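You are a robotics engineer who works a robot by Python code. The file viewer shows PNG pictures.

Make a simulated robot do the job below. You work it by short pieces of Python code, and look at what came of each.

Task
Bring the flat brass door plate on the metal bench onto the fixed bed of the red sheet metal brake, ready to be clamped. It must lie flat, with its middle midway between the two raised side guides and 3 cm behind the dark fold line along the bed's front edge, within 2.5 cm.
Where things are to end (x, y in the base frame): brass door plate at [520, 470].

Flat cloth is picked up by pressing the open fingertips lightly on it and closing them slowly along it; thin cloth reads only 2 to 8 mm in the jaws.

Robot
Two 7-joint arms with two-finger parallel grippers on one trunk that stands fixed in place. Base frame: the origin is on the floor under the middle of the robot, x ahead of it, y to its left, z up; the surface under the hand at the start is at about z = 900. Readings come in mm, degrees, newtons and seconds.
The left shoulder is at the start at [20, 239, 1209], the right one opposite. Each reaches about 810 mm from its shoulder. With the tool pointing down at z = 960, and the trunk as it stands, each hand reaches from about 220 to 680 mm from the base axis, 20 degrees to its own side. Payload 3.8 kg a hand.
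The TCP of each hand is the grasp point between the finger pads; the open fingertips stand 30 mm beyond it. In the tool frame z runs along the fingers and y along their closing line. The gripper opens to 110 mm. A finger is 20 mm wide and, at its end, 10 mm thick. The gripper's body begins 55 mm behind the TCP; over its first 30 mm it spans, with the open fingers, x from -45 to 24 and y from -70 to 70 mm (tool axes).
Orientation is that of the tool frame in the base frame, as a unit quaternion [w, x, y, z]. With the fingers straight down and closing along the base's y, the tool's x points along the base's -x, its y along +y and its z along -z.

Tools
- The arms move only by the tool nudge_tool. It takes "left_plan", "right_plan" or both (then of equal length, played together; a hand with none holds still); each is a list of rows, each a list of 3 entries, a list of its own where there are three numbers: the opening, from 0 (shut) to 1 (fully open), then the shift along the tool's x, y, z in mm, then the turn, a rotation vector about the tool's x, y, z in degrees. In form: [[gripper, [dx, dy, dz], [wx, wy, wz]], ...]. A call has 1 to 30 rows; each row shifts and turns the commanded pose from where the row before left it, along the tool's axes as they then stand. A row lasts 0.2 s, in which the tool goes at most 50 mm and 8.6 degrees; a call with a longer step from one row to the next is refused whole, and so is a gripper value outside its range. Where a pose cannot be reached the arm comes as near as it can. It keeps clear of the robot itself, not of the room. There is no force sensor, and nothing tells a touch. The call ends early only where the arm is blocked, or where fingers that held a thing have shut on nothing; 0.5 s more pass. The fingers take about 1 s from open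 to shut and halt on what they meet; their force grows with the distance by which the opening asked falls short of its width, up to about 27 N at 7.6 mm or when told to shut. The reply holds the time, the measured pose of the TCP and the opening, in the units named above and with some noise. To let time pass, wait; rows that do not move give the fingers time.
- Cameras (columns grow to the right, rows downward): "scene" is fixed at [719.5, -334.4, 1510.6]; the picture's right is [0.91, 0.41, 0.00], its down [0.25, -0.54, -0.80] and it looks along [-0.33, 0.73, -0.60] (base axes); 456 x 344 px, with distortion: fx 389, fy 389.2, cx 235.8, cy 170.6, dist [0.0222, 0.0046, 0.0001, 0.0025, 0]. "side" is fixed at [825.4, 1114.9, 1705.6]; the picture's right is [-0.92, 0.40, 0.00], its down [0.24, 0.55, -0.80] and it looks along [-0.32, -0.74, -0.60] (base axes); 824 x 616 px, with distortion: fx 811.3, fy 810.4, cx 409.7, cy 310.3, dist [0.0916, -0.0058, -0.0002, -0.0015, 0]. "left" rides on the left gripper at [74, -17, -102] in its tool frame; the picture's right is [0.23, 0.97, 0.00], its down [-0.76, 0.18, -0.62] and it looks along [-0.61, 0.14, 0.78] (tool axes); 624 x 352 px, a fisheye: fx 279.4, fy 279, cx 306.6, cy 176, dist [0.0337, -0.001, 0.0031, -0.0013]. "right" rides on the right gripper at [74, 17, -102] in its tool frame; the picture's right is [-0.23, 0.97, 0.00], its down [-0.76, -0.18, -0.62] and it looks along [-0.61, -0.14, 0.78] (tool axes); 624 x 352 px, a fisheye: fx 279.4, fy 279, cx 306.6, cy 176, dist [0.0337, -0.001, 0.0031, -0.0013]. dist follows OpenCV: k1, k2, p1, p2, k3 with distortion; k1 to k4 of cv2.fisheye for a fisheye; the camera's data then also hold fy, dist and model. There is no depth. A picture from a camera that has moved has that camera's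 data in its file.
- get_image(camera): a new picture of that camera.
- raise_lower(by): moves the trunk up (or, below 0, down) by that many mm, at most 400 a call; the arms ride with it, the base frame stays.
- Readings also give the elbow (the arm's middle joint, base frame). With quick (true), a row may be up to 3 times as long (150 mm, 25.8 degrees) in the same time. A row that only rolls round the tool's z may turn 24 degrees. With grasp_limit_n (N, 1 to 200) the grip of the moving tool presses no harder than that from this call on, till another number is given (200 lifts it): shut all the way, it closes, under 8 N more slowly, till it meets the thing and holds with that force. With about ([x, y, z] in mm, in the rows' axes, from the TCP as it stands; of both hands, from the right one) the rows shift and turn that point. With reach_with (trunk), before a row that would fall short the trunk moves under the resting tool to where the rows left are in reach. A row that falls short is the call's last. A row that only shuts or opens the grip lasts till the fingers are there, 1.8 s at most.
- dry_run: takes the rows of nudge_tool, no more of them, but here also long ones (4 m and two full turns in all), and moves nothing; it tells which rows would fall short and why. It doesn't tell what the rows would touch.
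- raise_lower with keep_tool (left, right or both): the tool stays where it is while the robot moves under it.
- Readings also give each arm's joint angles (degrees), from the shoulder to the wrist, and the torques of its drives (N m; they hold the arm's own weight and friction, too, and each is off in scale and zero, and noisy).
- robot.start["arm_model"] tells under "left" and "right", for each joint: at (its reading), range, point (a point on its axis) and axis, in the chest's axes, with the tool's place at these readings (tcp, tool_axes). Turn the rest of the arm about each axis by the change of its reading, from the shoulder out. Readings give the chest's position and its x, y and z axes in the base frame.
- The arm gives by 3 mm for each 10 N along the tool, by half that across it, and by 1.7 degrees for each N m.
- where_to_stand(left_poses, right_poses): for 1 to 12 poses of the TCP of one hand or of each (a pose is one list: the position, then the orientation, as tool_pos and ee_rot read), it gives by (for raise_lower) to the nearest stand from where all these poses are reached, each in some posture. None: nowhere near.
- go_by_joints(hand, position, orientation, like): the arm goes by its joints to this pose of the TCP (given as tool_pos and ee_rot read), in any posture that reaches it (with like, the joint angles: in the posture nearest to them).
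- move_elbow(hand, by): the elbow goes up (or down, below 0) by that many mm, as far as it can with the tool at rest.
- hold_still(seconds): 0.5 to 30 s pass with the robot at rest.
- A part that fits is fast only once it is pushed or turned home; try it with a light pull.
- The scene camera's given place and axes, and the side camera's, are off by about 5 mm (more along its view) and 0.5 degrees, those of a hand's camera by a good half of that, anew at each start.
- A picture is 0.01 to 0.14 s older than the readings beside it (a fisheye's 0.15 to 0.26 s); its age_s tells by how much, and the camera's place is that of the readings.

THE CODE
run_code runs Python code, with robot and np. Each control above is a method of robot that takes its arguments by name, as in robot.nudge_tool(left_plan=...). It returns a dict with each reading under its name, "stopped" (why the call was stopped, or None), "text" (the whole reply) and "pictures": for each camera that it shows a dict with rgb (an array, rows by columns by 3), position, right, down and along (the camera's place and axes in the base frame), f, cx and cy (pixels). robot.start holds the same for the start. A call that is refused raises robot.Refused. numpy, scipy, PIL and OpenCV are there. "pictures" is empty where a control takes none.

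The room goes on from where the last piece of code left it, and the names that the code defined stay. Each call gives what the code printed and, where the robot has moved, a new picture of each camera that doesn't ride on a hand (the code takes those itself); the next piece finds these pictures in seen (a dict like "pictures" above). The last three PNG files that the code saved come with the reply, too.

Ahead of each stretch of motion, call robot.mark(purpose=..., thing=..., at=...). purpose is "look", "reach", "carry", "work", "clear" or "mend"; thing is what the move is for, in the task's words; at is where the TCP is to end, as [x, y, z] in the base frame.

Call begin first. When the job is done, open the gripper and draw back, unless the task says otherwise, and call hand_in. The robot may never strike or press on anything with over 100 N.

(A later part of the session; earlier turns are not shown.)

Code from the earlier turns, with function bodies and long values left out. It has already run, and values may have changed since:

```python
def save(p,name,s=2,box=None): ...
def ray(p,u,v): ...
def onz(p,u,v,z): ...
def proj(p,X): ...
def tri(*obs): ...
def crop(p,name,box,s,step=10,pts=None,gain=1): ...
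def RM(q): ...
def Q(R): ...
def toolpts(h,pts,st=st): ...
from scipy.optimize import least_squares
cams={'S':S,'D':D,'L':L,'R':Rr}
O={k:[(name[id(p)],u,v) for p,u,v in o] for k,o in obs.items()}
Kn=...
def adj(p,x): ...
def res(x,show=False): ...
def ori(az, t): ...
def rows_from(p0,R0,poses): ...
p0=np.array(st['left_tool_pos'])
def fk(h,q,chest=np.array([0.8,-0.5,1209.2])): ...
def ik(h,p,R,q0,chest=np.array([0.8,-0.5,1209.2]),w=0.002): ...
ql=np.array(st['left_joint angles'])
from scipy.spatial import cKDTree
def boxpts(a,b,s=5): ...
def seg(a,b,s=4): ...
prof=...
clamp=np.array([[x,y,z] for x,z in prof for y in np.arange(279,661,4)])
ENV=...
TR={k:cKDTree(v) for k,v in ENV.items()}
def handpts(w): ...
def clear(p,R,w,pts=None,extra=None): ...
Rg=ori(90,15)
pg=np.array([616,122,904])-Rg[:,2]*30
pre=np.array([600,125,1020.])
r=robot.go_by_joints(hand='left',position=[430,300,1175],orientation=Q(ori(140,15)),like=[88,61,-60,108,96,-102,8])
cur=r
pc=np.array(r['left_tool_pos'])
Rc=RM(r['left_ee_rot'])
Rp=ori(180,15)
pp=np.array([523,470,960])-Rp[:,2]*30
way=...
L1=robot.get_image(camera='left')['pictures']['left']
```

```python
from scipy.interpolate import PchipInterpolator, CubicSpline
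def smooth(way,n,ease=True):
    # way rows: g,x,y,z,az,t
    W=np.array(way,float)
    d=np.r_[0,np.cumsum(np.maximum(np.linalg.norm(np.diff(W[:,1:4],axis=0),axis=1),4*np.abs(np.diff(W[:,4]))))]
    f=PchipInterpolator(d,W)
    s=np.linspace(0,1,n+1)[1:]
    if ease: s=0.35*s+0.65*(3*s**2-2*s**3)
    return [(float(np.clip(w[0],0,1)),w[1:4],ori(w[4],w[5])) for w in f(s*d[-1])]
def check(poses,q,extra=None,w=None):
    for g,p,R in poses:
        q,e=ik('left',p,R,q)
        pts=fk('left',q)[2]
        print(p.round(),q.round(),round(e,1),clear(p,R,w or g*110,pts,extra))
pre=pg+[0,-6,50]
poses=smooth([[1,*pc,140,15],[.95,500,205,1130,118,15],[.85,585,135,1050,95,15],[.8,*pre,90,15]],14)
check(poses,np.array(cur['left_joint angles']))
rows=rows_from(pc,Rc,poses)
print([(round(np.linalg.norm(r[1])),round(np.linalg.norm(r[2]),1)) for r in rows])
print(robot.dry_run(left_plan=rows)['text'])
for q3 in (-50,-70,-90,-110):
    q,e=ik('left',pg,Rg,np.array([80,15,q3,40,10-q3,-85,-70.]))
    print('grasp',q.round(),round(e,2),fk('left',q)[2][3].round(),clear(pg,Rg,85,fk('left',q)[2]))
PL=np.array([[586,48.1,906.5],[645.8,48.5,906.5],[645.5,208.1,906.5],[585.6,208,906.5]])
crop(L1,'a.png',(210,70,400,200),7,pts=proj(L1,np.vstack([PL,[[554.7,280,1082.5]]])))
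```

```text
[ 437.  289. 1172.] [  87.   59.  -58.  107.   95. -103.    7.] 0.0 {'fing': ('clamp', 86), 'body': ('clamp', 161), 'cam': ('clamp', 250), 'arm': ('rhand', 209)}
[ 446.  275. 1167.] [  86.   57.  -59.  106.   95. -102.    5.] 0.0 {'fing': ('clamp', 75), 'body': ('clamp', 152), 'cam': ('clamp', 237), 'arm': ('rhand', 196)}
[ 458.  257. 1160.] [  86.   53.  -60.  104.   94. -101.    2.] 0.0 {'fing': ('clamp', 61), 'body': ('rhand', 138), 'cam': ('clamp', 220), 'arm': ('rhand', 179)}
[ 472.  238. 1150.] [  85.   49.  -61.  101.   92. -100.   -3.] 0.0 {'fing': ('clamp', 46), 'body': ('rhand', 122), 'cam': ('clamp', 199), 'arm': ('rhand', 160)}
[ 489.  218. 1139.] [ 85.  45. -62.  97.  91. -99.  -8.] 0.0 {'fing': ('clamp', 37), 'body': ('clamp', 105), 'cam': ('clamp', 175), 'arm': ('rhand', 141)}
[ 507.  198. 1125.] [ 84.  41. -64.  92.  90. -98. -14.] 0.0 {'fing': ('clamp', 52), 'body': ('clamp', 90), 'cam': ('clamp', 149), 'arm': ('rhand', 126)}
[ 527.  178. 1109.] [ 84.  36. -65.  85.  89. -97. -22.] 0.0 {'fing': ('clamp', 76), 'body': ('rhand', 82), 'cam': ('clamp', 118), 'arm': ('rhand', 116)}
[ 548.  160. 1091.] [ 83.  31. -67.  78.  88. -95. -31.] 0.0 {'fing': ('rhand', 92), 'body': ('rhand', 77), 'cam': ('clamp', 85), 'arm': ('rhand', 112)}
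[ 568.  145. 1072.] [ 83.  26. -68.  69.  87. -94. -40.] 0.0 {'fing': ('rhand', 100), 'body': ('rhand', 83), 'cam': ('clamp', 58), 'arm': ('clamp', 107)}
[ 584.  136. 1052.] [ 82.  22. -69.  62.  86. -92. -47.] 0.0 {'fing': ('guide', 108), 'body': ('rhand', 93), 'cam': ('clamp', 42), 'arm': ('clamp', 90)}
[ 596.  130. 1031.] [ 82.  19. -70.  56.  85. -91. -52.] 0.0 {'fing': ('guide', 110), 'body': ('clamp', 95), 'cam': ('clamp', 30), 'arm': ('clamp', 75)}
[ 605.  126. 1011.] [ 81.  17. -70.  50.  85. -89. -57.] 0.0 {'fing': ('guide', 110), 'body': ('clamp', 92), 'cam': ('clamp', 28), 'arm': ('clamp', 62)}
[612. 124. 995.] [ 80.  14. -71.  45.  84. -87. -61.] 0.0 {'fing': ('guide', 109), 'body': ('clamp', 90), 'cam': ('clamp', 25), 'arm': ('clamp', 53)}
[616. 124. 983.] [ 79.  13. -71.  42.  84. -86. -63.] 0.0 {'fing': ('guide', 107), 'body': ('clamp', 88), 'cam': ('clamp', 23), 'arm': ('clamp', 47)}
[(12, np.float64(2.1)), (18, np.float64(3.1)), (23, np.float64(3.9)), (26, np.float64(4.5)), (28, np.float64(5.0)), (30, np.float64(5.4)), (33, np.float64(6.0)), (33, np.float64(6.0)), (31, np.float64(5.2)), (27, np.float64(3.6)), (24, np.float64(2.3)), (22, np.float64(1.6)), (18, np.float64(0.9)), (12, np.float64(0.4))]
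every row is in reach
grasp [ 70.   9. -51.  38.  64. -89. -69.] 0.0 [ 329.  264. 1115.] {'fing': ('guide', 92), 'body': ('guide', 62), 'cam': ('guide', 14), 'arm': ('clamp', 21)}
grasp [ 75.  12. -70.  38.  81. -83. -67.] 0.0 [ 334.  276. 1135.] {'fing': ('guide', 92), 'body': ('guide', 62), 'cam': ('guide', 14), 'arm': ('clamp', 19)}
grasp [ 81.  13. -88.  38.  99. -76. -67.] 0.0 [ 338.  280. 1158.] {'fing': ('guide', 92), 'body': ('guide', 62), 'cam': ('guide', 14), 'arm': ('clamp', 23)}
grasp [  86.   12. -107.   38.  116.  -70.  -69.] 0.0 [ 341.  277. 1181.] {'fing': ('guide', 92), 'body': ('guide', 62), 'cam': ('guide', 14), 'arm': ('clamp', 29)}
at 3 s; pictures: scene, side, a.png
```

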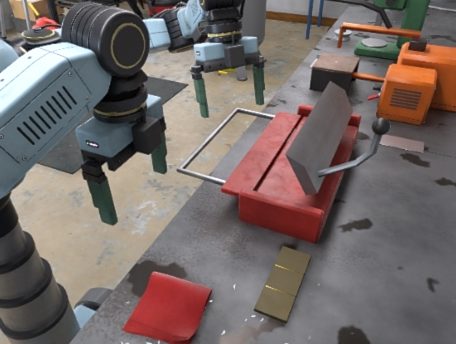

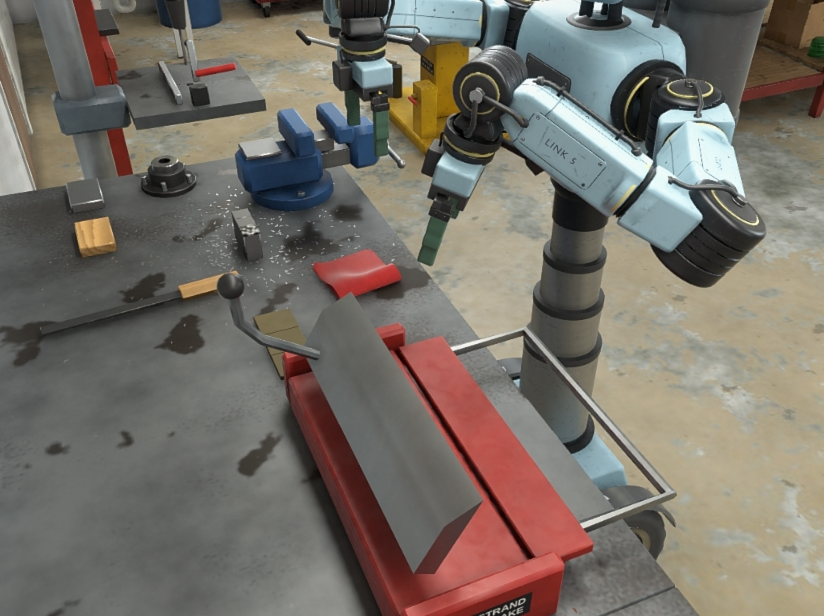

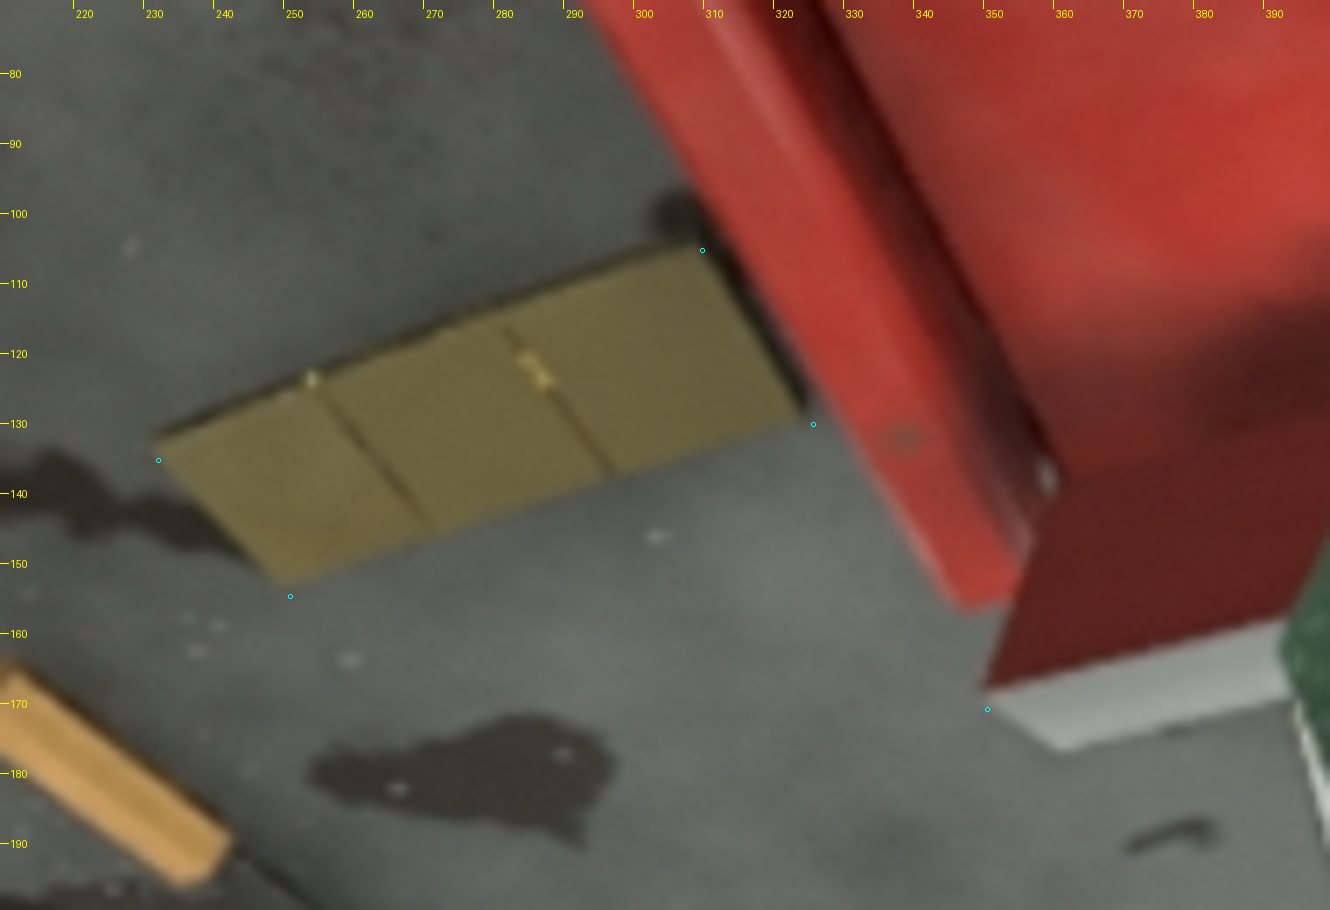

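```python
pre=pg+[-1,-8,50]
poses=smooth([[1,*pc,140,15],[.95,497,200,1135,118,15],[.85,585,130,1050,95,15],[.8,*pre,90,15]],14)
robot.mark(purpose='reach',thing='brass door plate',at=[615,130,932])
cur=robot.nudge_tool(left_plan=rows_from(pc,Rc,poses));print(cur['text'])
L2=robot.get_image(camera='left')['pictures']['left']
crop(L2,'a.png',(150,0,480,260),4,pts=proj(L2,PL))
```

```text
time_s: 6.7
left_tool_pos: [613.9, 122.6, 984.6]
left_ee_rot: [0.091, 0.701, 0.701, -0.094]
left_width: 89.0
left_joint angles: [78.7, 12.7, -68.4, 42.8, 81.9, -87.6, -62.5]
left_joint torques: [17.97, 0.51, 4.43, 2.3, 0.05, 0.24, 0.06]
left_elbow: [339.5, 281.5, 1154.5]
right_tool_pos: [422.0, -4.6, 1184.4]
right_ee_rot: [0.0, 0.0, 1.0, -0.001]
right_width: 110.0
right_joint angles: [98.0, 10.5, -70.6, 86.2, -83.0, 111.1, -101.6]
right_joint torques: [16.05, 0.38, 4.3, -0.72, 0.01, -0.02, 0.06]
right_elbow: [337.7, -268.8, 1263.2]
left joints allow a turn about the tool's z of: [110.0, -230.0]
trunk travel left (down, up): [-306.0, 264.0]
chest position: [0.7, 0.8, 1208.6]
chest axes: [[1.0, 0.0, 0.0001], [0.0, 1.0, -0.0001], [-0.0001, 0.0001, 1.0]]
at 7 s; pictures: scene, side, a.png
```

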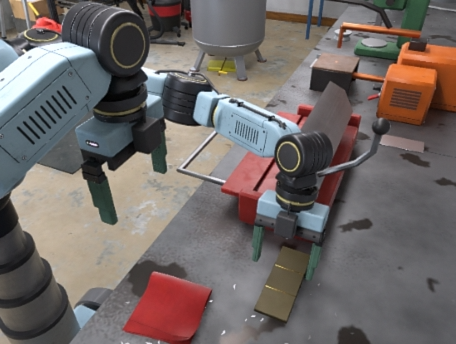

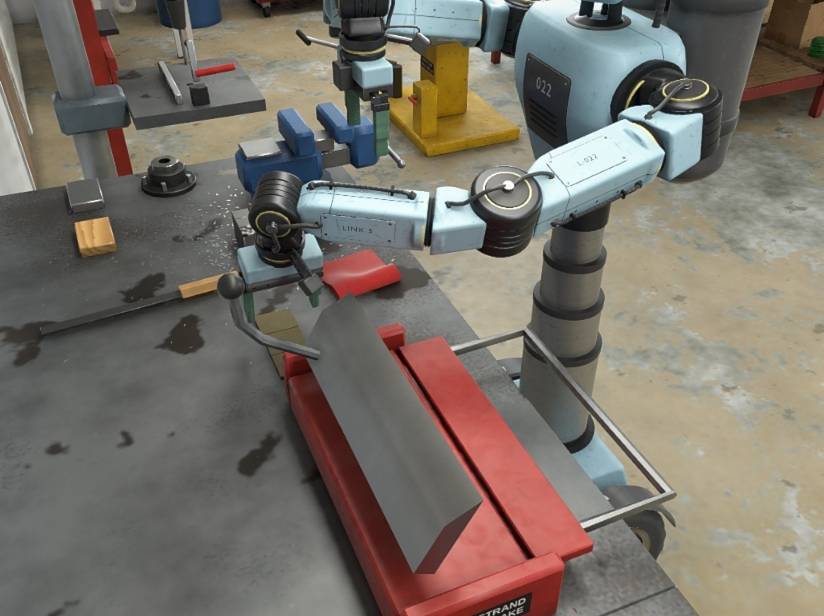

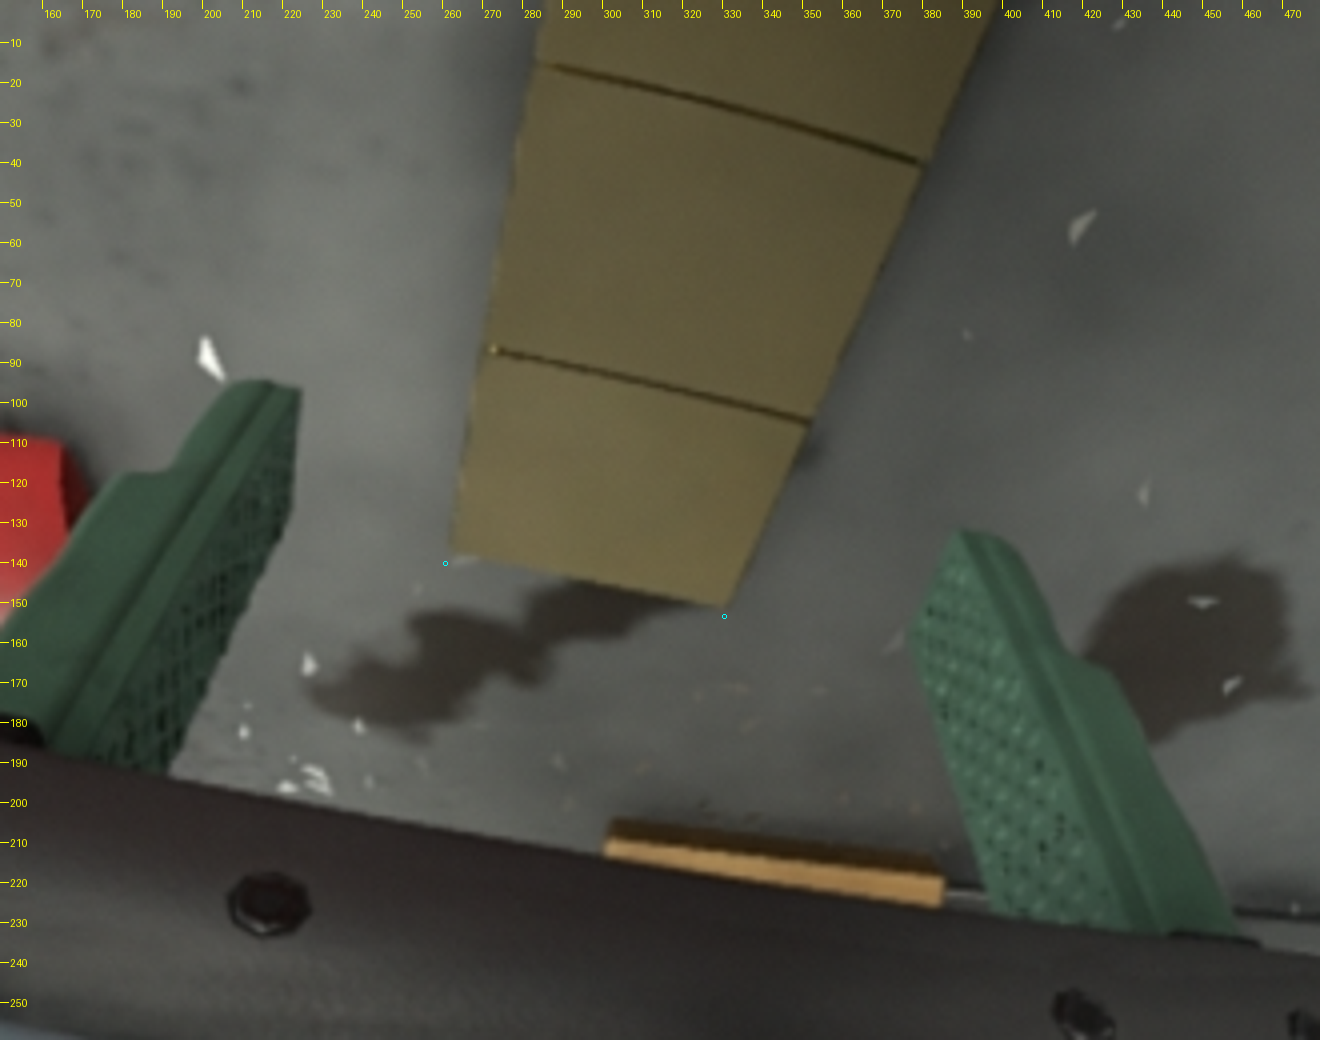

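```python
S2,D2=seen['scene'],seen['side']
cams.update({'L1':L1,'L2':L2})
O['pl00']+=[('L1',231.2,133.2),('L2',262.0,137.3)]
O['pl10']+=[('L1',249.9,153.5),('L2',331.5,151.0)]
O['pl11']+=[('L1',324.4,128.8)]
O['pl01']=[('S',282,245.2),('L1',308.8,104.2)]
O['sc0a']+=[('L2',269.8,86.5)];O['sc0b']+=[('L2',352.8,105.5)]
O['sc1a']=[('S',274.2,263.9),('L2',283.3,15.5),('L1',281,115.3)]
O['sc1b']=[('S',303.5,273.8),('L2',381,40.5),('L1',297.7,137.8)]
O['chip2']+=[('L1',303.2,146.1),('L2',419.8,56)]
O['chip3']=[('S',233.8,285.5),('L2',201.8,88.8),('L1',228.2,104.8)]
O['tip0']+=[('L1',349.8,168.4)]
keys=list(O)
X0=np.array([tri(*[(cams[c],u,v) for c,u,v in O[k]])[0] for k in keys])
Kt=[(toolpts('left',[t],cur)[0],u,v) for t,u,v in [([10,-44.5,30],225,96.8),([-10,-44.5,30],222.8,127),([10,44.5,30],389,132),([-10,44.5,30],376.5,158.3)]]
def adjl(p,x):
    A=np.array([p['right'],p['down'],p['along']]).T
    return adj(p,np.r_[A@x[:3],A@x[3:]])
def res2(x,show=False):
    C={c:adj(cams[c],x[6*i:6*i+6]) for i,c in enumerate('SDR')}
    r=[]
    for i in range(4):
        s=1 if i<2 else .55
        r+=list(x[6*i:6*i+3]/(4*s))+list(x[6*i+3:6*i+6]/(.35*s))
    for i,c in enumerate(['L','L1','L2']):
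        n=x[24+6*i:30+6*i]; C[c]=adj(adjl(cams[c],x[18:24]),n); r+=list(n[:3]/.4)+list(n[3:]/.12)
    X=x[42:].reshape(-1,3)
    for k,Xk in zip(keys,X):
        for c,u,v in O[k]:
            e=proj(C[c],Xk)[0]-[u,v]; r+=list(e/.6)
        if show: print(k,Xk.round(1))
    for c,Xk,u,v in Kn:
        e=proj(C[c],Xk)[0]-[u,v]; r+=list(e/.9)
    for Xk,u,v in Kt:
        e=proj(adjl(L2,x[18:24]),Xk)[0]-[u,v]; r+=list(e/2)
        if show: print(e.round(1))
    return C if show else np.array(r)
sol=least_squares(res2,np.r_[np.zeros(42),X0.ravel()],loss='soft_l1')
print(sol.x[:42].reshape(-1,6).round(2),sol.cost)
C=res2(sol.x,True);XL=sol.x[18:24]
crop(D2,'a.png',(210,150,480,400),5,pts=proj(C['D'],toolpts('left',[[74,-17,-102],[103,-20,-116],[85,-20,-116]],cur)))
crop(S2,'b.png',(190,80,400,335),5,pts=proj(C['S'],toolpts('left',[[x,y,30] for x in(-10,10) for y in (-44.5,44.5)],cur)))
```

```text
[[ 3.75 -1.96  2.07 -0.07 -0.07 -0.42]
 [ 0.34 -1.83 -1.97  0.07 -0.08  0.14]
 [ 4.69  1.81 -0.12  0.05 -0.13 -0.02]
 [ 0.67  1.72  1.32 -0.13  0.05 -0.06]
 [-0.   -0.02 -0.   -0.03 -0.   -0.02]
 [ 0.1   0.05  0.04  0.05 -0.08  0.08]
 [-0.2  -0.02  0.04 -0.03  0.07 -0.03]] 14.500593267804454
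pl00 [587.2  48.  905.9]
pl10 [646.9  48.5 906.6]
pl11 [646.6 207.8 906.6]
leaf0 [416.2 271.  957.5]
leaf1 [416.6 668.1 957. ]
tip0 [ 555.4  280.3 1082.5]
tip1 [ 555.4  659.5 1082.4]
cb0 [605.3 281.2 995.3]
ct0 [ 628.5  280.9 1007.5]
ct1 [ 628.6  659.9 1008. ]
ball [ 713.4  320.3 1161.2]
sc0a [587.4 101.1 907. ]
sc0b [647.  101.2 907.7]
chip1 [589.6  37.6 900.4]
chip2 [677.9 150.  900.1]
pl01 [586.4 207.7 908. ]
sc1a [587.7 154.9 908.3]
sc1b [646.7 154.8 908.1]
chip3 [534.6  81.9 898.9]
[ 1.9 -0.8]
[1.2 1.9]
[-0.2 -1.9]
[-0.5  0.4]
at 7 s; pictures: a.png, b.png
```

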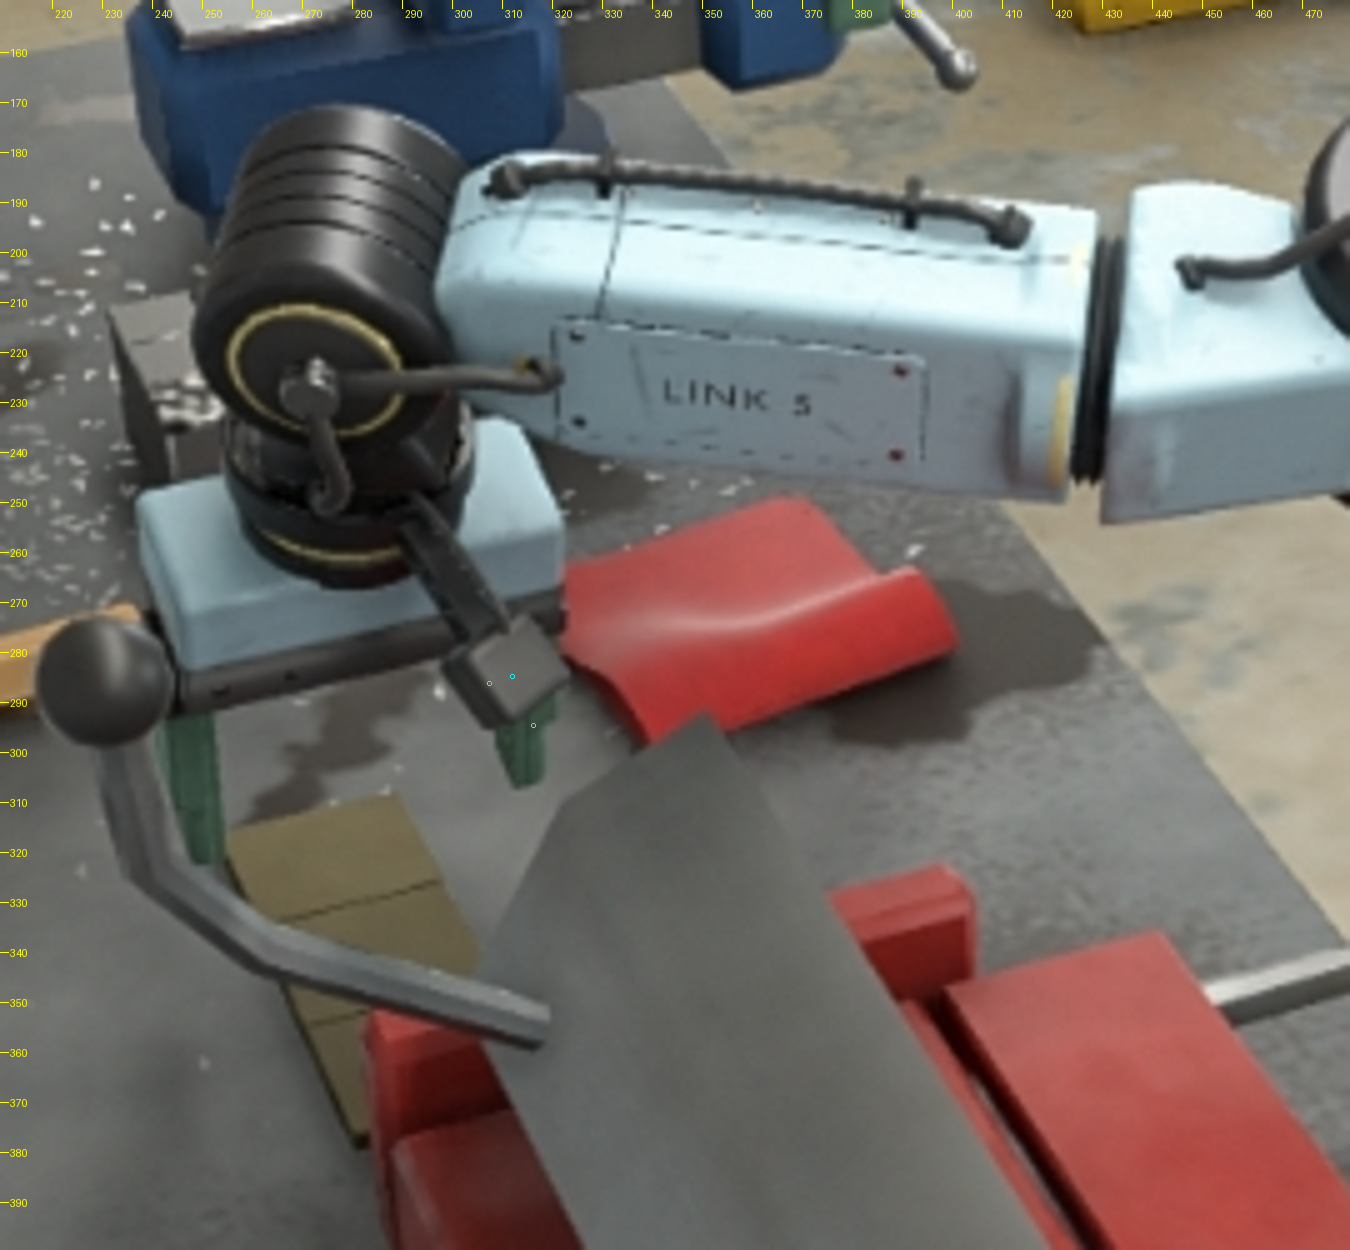

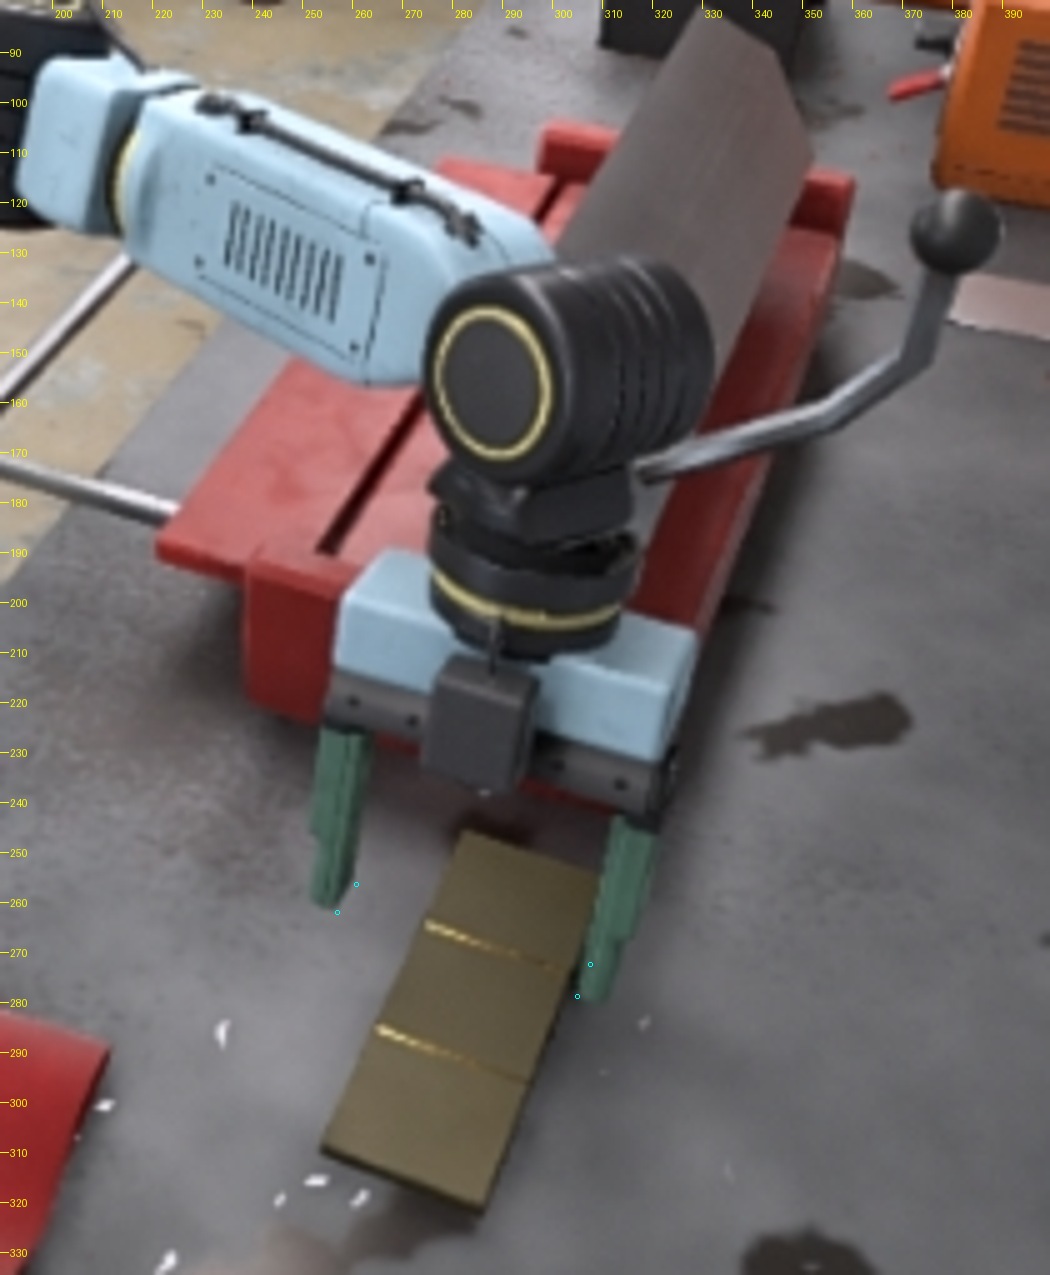

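```python
pc=np.array(cur['left_tool_pos']);Rc=RM(cur['left_ee_rot'])
pg=np.array([616.8,133,932.8])
poses=smooth([[.8,*pc,90,15],[.8,*pg,90,15]],6)
robot.mark(purpose='reach',thing='brass door plate',at=list(map(float,pg)))
cur=robot.nudge_tool(left_plan=rows_from(pc,Rc,poses))
def brief(r): print({k:r[k] for k in ('stopped','time_s','left_tool_pos','left_ee_rot','left_width','left_joint angles','left_joint torques')})
brief(cur)
if cur['stopped'] is None and np.linalg.norm(np.array(cur['left_tool_pos'])-pg)<2.5 and cur['left_tool_pos'][2]<934:
    cur=robot.nudge_tool(left_plan=[[0,[0,0,0],[0,0,0]]]);brief(cur)
L3=robot.get_image(camera='left')['pictures']['left']
crop(L3,'a.png',(150,0,480,260),4)
crop(robot.get_image(camera='scene')['pictures']['scene'],'b.png',(220,190,350,335),8)
```

```text
{'stopped': None, 'time_s': 8.1, 'left_tool_pos': [617.3, 131.9, 931.7], 'left_ee_rot': [0.092, 0.701, 0.701, -0.09], 'left_width': 89.0, 'left_joint angles': [75.4, 11.6, -71.6, 37.5, 82.7, -81.6, -67.3], 'left_joint torques': [18.11, 0.32, 4.16, 2.44, 0.13, 0.17, 0.07]}
{'stopped': None, 'time_s': 9.2, 'left_tool_pos': [617.4, 132.4, 932.0], 'left_ee_rot': [0.092, 0.701, 0.702, -0.09], 'left_width': 59.4, 'left_joint angles': [75.5, 11.3, -71.5, 36.9, 82.7, -81.7, -67.5], 'left_joint torques': [18.05, 0.33, 4.16, 1.59, 0.14, -0.1, 0.02]}
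at 9 s; pictures: scene, side, a.png, b.png
```

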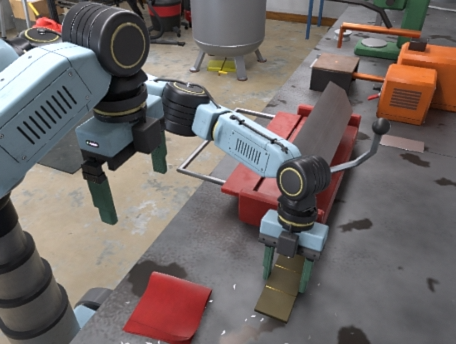

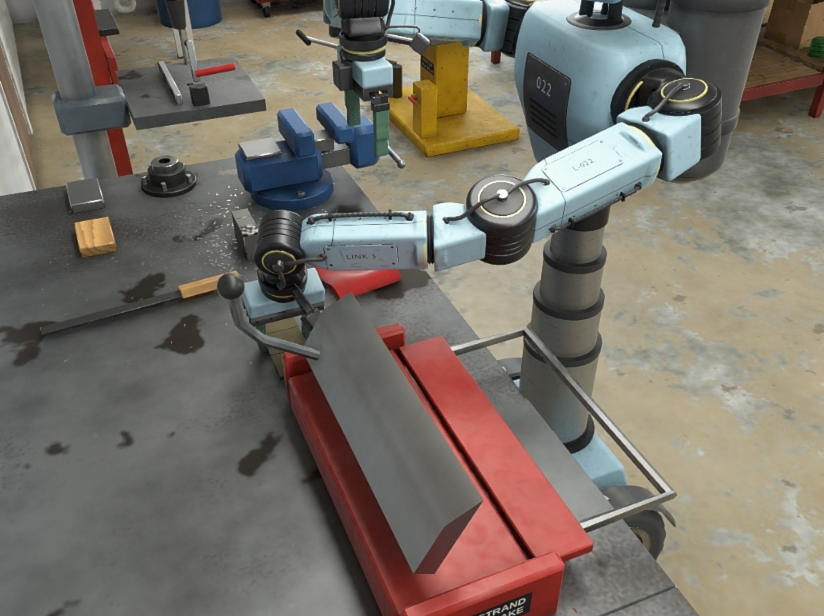

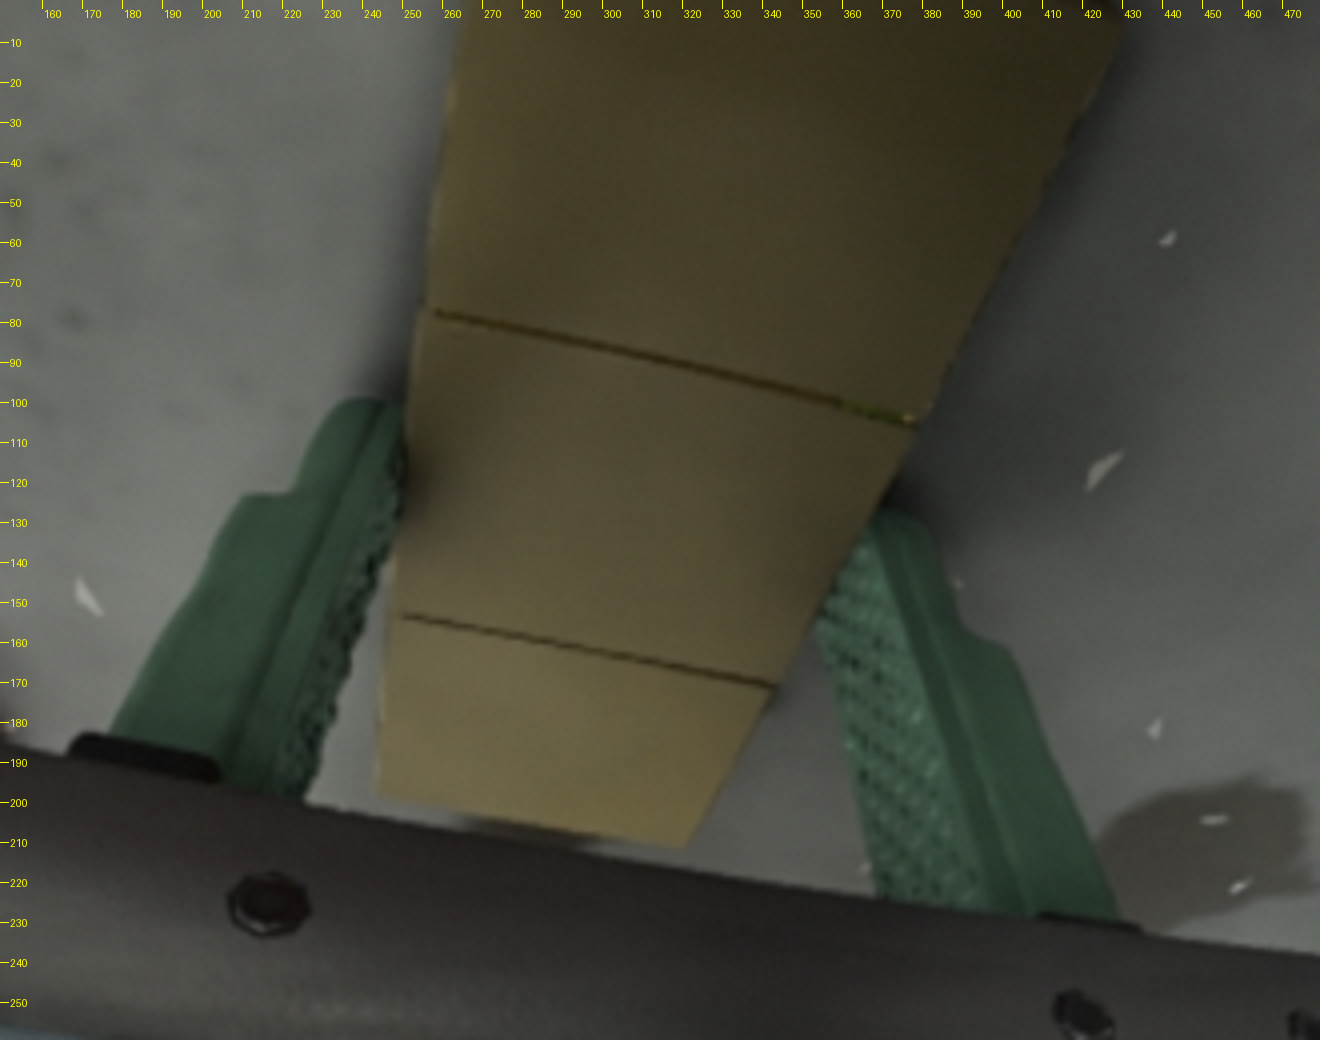

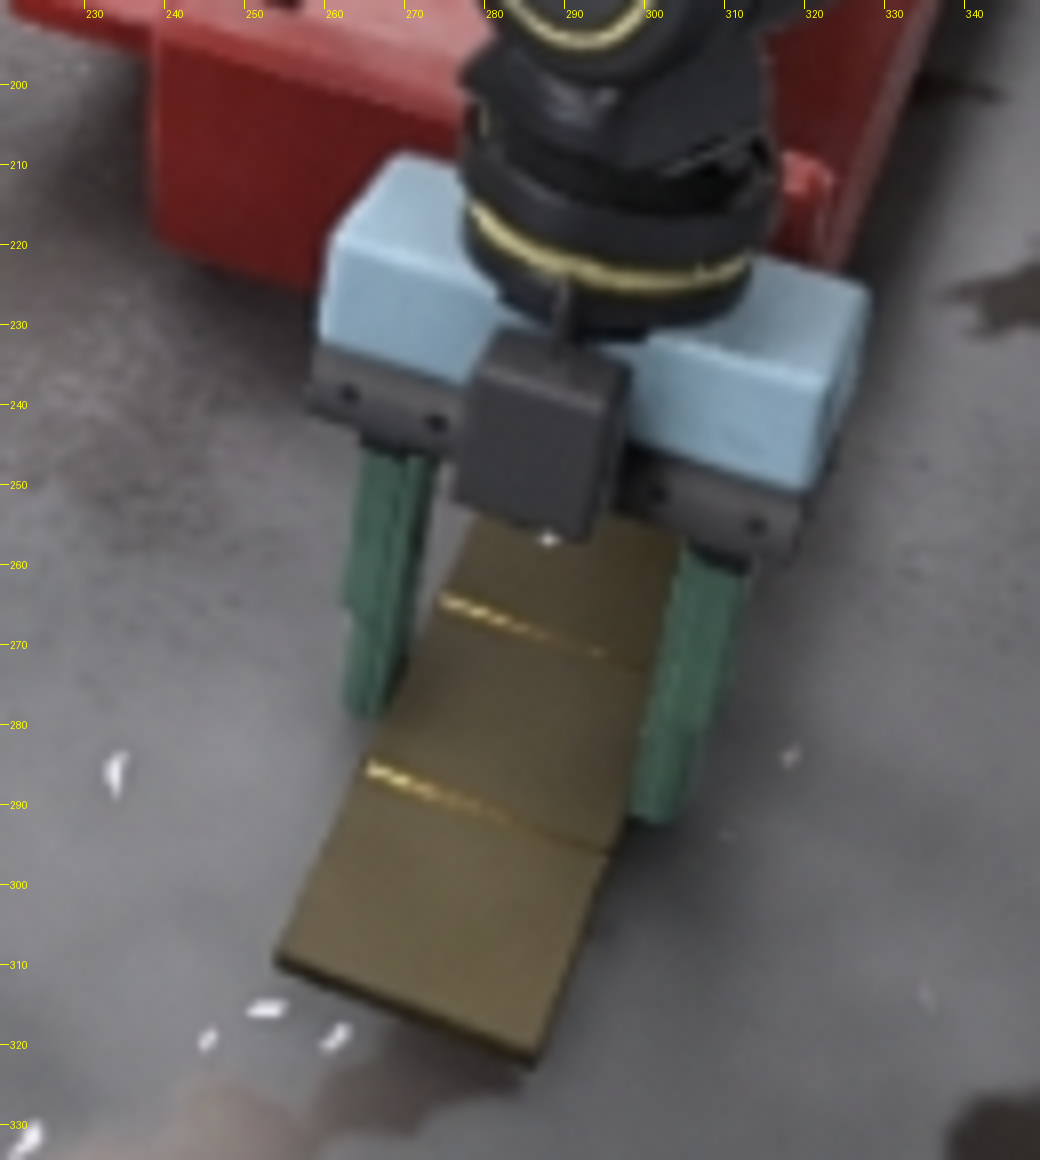

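```python
pc=np.array(cur['left_tool_pos']);Rc=RM(cur['left_ee_rot'])
Rg=ori(90,15);pG=np.array([617.3,132.2,931.9])
plate_t=(boxpts((587,48,900),(647,208,907))-pG)@Rg
lift=smooth([[0,*pG,90,15],[0,613,124,975,90,15],[0,602,122,1010,93,15]],7)
check(lift,np.array(cur['left_joint angles']),plate_t,60)
robot.mark(purpose='carry',thing='brass door plate',at=[516,470,989])
cur=robot.nudge_tool(left_plan=rows_from(pG,Rg,lift));brief(cur)
L4=robot.get_image(camera='left')['pictures']['left']
crop(L4,'a.png',(150,0,480,260),4)
crop(robot.get_image(camera='scene')['pictures']['scene'],'b.png',(220,170,350,315),8)
carry=smooth([[0,602,122,1010,93,15],[0,545,145,1048,120,15],[0,462,240,1056,162,15],[0,455,370,1048,180,15],[0,488,468,1012,180,15]],20)
check(carry,np.array(cur['left_joint angles']),plate_t,60)
rows=rows_from(*lift[-1][1:],carry)
print([(round(np.linalg.norm(r[1])),round(float(np.linalg.norm(r[2])),1)) for r in rows])
print(robot.dry_run(left_plan=rows)['text'])
```

```text
[617. 130. 939.] [ 76.  12. -71.  38.  83. -83. -67.] 0.0 {'fing': ('guide', 91), 'body': ('guide', 65), 'cam': ('clamp', 14), 'plate': ('guide', 39), 'arm': ('clamp', 21)}
[616. 128. 950.] [ 77.  12. -71.  40.  83. -84. -65.] 0.0 {'fing': ('guide', 95), 'body': ('guide', 74), 'cam': ('clamp', 17), 'plate': ('guide', 42), 'arm': ('clamp', 27)}
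[615. 125. 964.] [ 78.  13. -71.  42.  83. -85. -64.] 0.0 {'fing': ('guide', 100), 'body': ('clamp', 81), 'cam': ('clamp', 19), 'plate': ('guide', 44), 'arm': ('clamp', 35)}
[612. 124. 979.] [ 79.  14. -71.  44.  84. -86. -62.] 0.0 {'fing': ('guide', 106), 'body': ('clamp', 86), 'cam': ('clamp', 22), 'plate': ('guide', 46), 'arm': ('clamp', 44)}
[609. 123. 992.] [ 79.  15. -70.  47.  84. -87. -59.] 0.0 {'fing': ('guide', 109), 'body': ('clamp', 91), 'cam': ('clamp', 26), 'plate': ('guide', 47), 'arm': ('clamp', 52)}
[ 605.  122. 1003.] [ 80.  16. -70.  50.  84. -88. -56.] 0.0 {'fing': ('guide', 112), 'body': ('clamp', 94), 'cam': ('clamp', 30), 'plate': ('guide', 47), 'arm': ('clamp', 58)}
[ 602.  122. 1010.] [ 80.  17. -70.  52.  84. -89. -54.] 0.0 {'fing': ('guide', 113), 'body': ('clamp', 97), 'cam': ('clamp', 32), 'plate': ('guide', 46), 'arm': ('clamp', 62)}
{'stopped': None, 'time_s': 10.9, 'left_tool_pos': [603.5, 121.4, 1009.3], 'left_ee_rot': [0.095, 0.684, 0.719, -0.086], 'left_width': 59.4, 'left_joint angles': [79.7, 16.6, -68.9, 52.2, 82.7, -88.9, -54.0], 'left_joint torques': [20.12, 1.16, 7.34, 2.94, 0.3, 0.29, 0.11]}
[ 596.  123. 1015.] [ 79.  19. -68.  57.  83. -89. -49.] 0.0 {'fing': ('guide', 112), 'body': ('clamp', 98), 'cam': ('clamp', 33), 'plate': ('guide', 44), 'arm': ('clamp', 65)}
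[ 587.  125. 1023.] [ 79.  21. -68.  62.  82. -89. -42.] 0.0 {'fing': ('guide', 109), 'body': ('rhand', 91), 'cam': ('clamp', 33), 'plate': ('guide', 41), 'arm': ('clamp', 71)}
[ 577.  129. 1032.] [ 79.  24. -68.  68.  82. -90. -34.] 0.0 {'fing': ('guide', 104), 'body': ('rhand', 80), 'cam': ('clamp', 36), 'plate': ('guide', 38), 'arm': ('clamp', 79)}
[ 564.  135. 1040.] [ 78.  27. -67.  75.  81. -90. -25.] 0.0 {'fing': ('guide', 97), 'body': ('rhand', 70), 'cam': ('clamp', 53), 'plate': ('guide', 36), 'arm': ('clamp', 88)}
[ 550.  142. 1047.] [ 78.  30. -67.  81.  81. -91. -15.] 0.0 {'fing': ('guide', 87), 'body': ('rhand', 61), 'cam': ('clamp', 76), 'plate': ('guide', 36), 'arm': ('rhand', 88)}
[ 535.  151. 1050.] [ 77.  34. -66.  88.  79. -91.  -5.] 0.0 {'fing': ('guide', 75), 'body': ('rhand', 56), 'cam': ('clamp', 100), 'plate': ('guide', 34), 'arm': ('rhand', 84)}
[ 516.  165. 1052.] [ 76.  38. -65.  95.  78. -92.   6.] 0.0 {'fing': ('guide', 60), 'body': ('clamp', 43), 'cam': ('clamp', 122), 'plate': ('guide', 33), 'arm': ('rhand', 84)}
[ 496.  182. 1054.] [ 75.  42. -65. 102.  77. -93.  17.] 0.0 {'fing': ('guide', 45), 'body': ('clamp', 48), 'cam': ('rhand', 145), 'plate': ('guide', 35), 'arm': ('rhand', 92)}
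[ 478.  203. 1055.] [ 74.  46. -64. 107.  76. -94.  27.] 0.0 {'fing': ('guide', 36), 'body': ('clamp', 50), 'cam': ('rhand', 152), 'plate': ('guide', 36), 'arm': ('rhand', 106)}
[ 465.  227. 1056.] [ 73.  50. -63. 111.  76. -94.  34.] 0.0 {'fing': ('guide', 37), 'body': ('clamp', 63), 'cam': ('rhand', 164), 'plate': ('guide', 36), 'arm': ('rhand', 124)}
[ 461.  253. 1056.] [ 72.  54. -62. 112.  76. -95.  38.] 0.0 {'fing': ('guide', 39), 'body': ('clamp', 73), 'cam': ('bow', 166), 'plate': ('clamp', 35), 'arm': ('rhand', 144)}
[ 458.  285. 1055.] [ 71.  58. -61. 113.  76. -94.  41.] 0.0 {'fing': ('guide', 39), 'body': ('clamp', 76), 'cam': ('bow', 164), 'plate': ('clamp', 33), 'arm': ('clamp', 157)}
[ 456.  320. 1052.] [ 70.  63. -61. 112.  76. -93.  41.] 0.0 {'fing': ('guide', 38), 'body': ('clamp', 78), 'cam': ('bow', 162), 'plate': ('guide', 37), 'arm': ('clamp', 157)}
[ 455.  353. 1050.] [ 69.  66. -60. 110.  76. -91.  40.] 0.0 {'fing': ('guide', 55), 'body': ('clamp', 78), 'cam': ('bow', 160), 'plate': ('clamp', 41), 'arm': ('clamp', 155)}
[ 456.  381. 1046.] [ 69.  69. -60. 108.  77. -89.  36.] 0.0 {'fing': ('bed', 57), 'body': ('clamp', 77), 'cam': ('bow', 161), 'plate': ('clamp', 42), 'arm': ('clamp', 153)}
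[ 460.  406. 1040.] [ 68.  71. -60. 105.  77. -87.  31.] 0.0 {'fing': ('bed', 51), 'body': ('clamp', 70), 'cam': ('bow', 156), 'plate': ('clamp', 41), 'arm': ('clamp', 145)}
[ 468.  427. 1032.] [ 67.  71. -60. 101.  78. -85.  27.] 0.0 {'fing': ('bed', 43), 'body': ('clamp', 60), 'cam': ('bow', 151), 'plate': ('clamp', 39), 'arm': ('clamp', 134)}
[ 476.  444. 1024.] [ 66.  71. -61.  97.  77. -84.  23.] 0.0 {'fing': ('bed', 35), 'body': ('clamp', 50), 'cam': ('bed', 147), 'plate': ('bed', 35), 'arm': ('clamp', 123)}
[ 483.  458. 1017.] [ 66.  71. -61.  94.  77. -83.  20.] 0.0 {'fing': ('bed', 28), 'body': ('clamp', 42), 'cam': ('bed', 138), 'plate': ('bed', 28), 'arm': ('clamp', 113)}
[ 488.  468. 1012.] [ 66.  70. -61.  91.  77. -82.  18.] 0.0 {'fing': ('bed', 23), 'body': ('clamp', 37), 'cam': ('bed', 132), 'plate': ('bed', 23), 'arm': ('clamp', 106)}
[(8, 2.9), (12, 4.0), (14, 5.0), (16, 5.9), (17, 6.6), (18, 7.4), (23, 8.4), (27, 8.9), (28, 8.7), (27, 7.7), (26, 6.4), (32, 6.3), (35, 5.2), (33, 3.1), (28, 0.5), (26, 0.0), (24, 0.0), (21, 0.0), (17, 0.0), (12, 0.0)]
every row is in reach
at 11 s; pictures: scene, side, a.png, b.png
```

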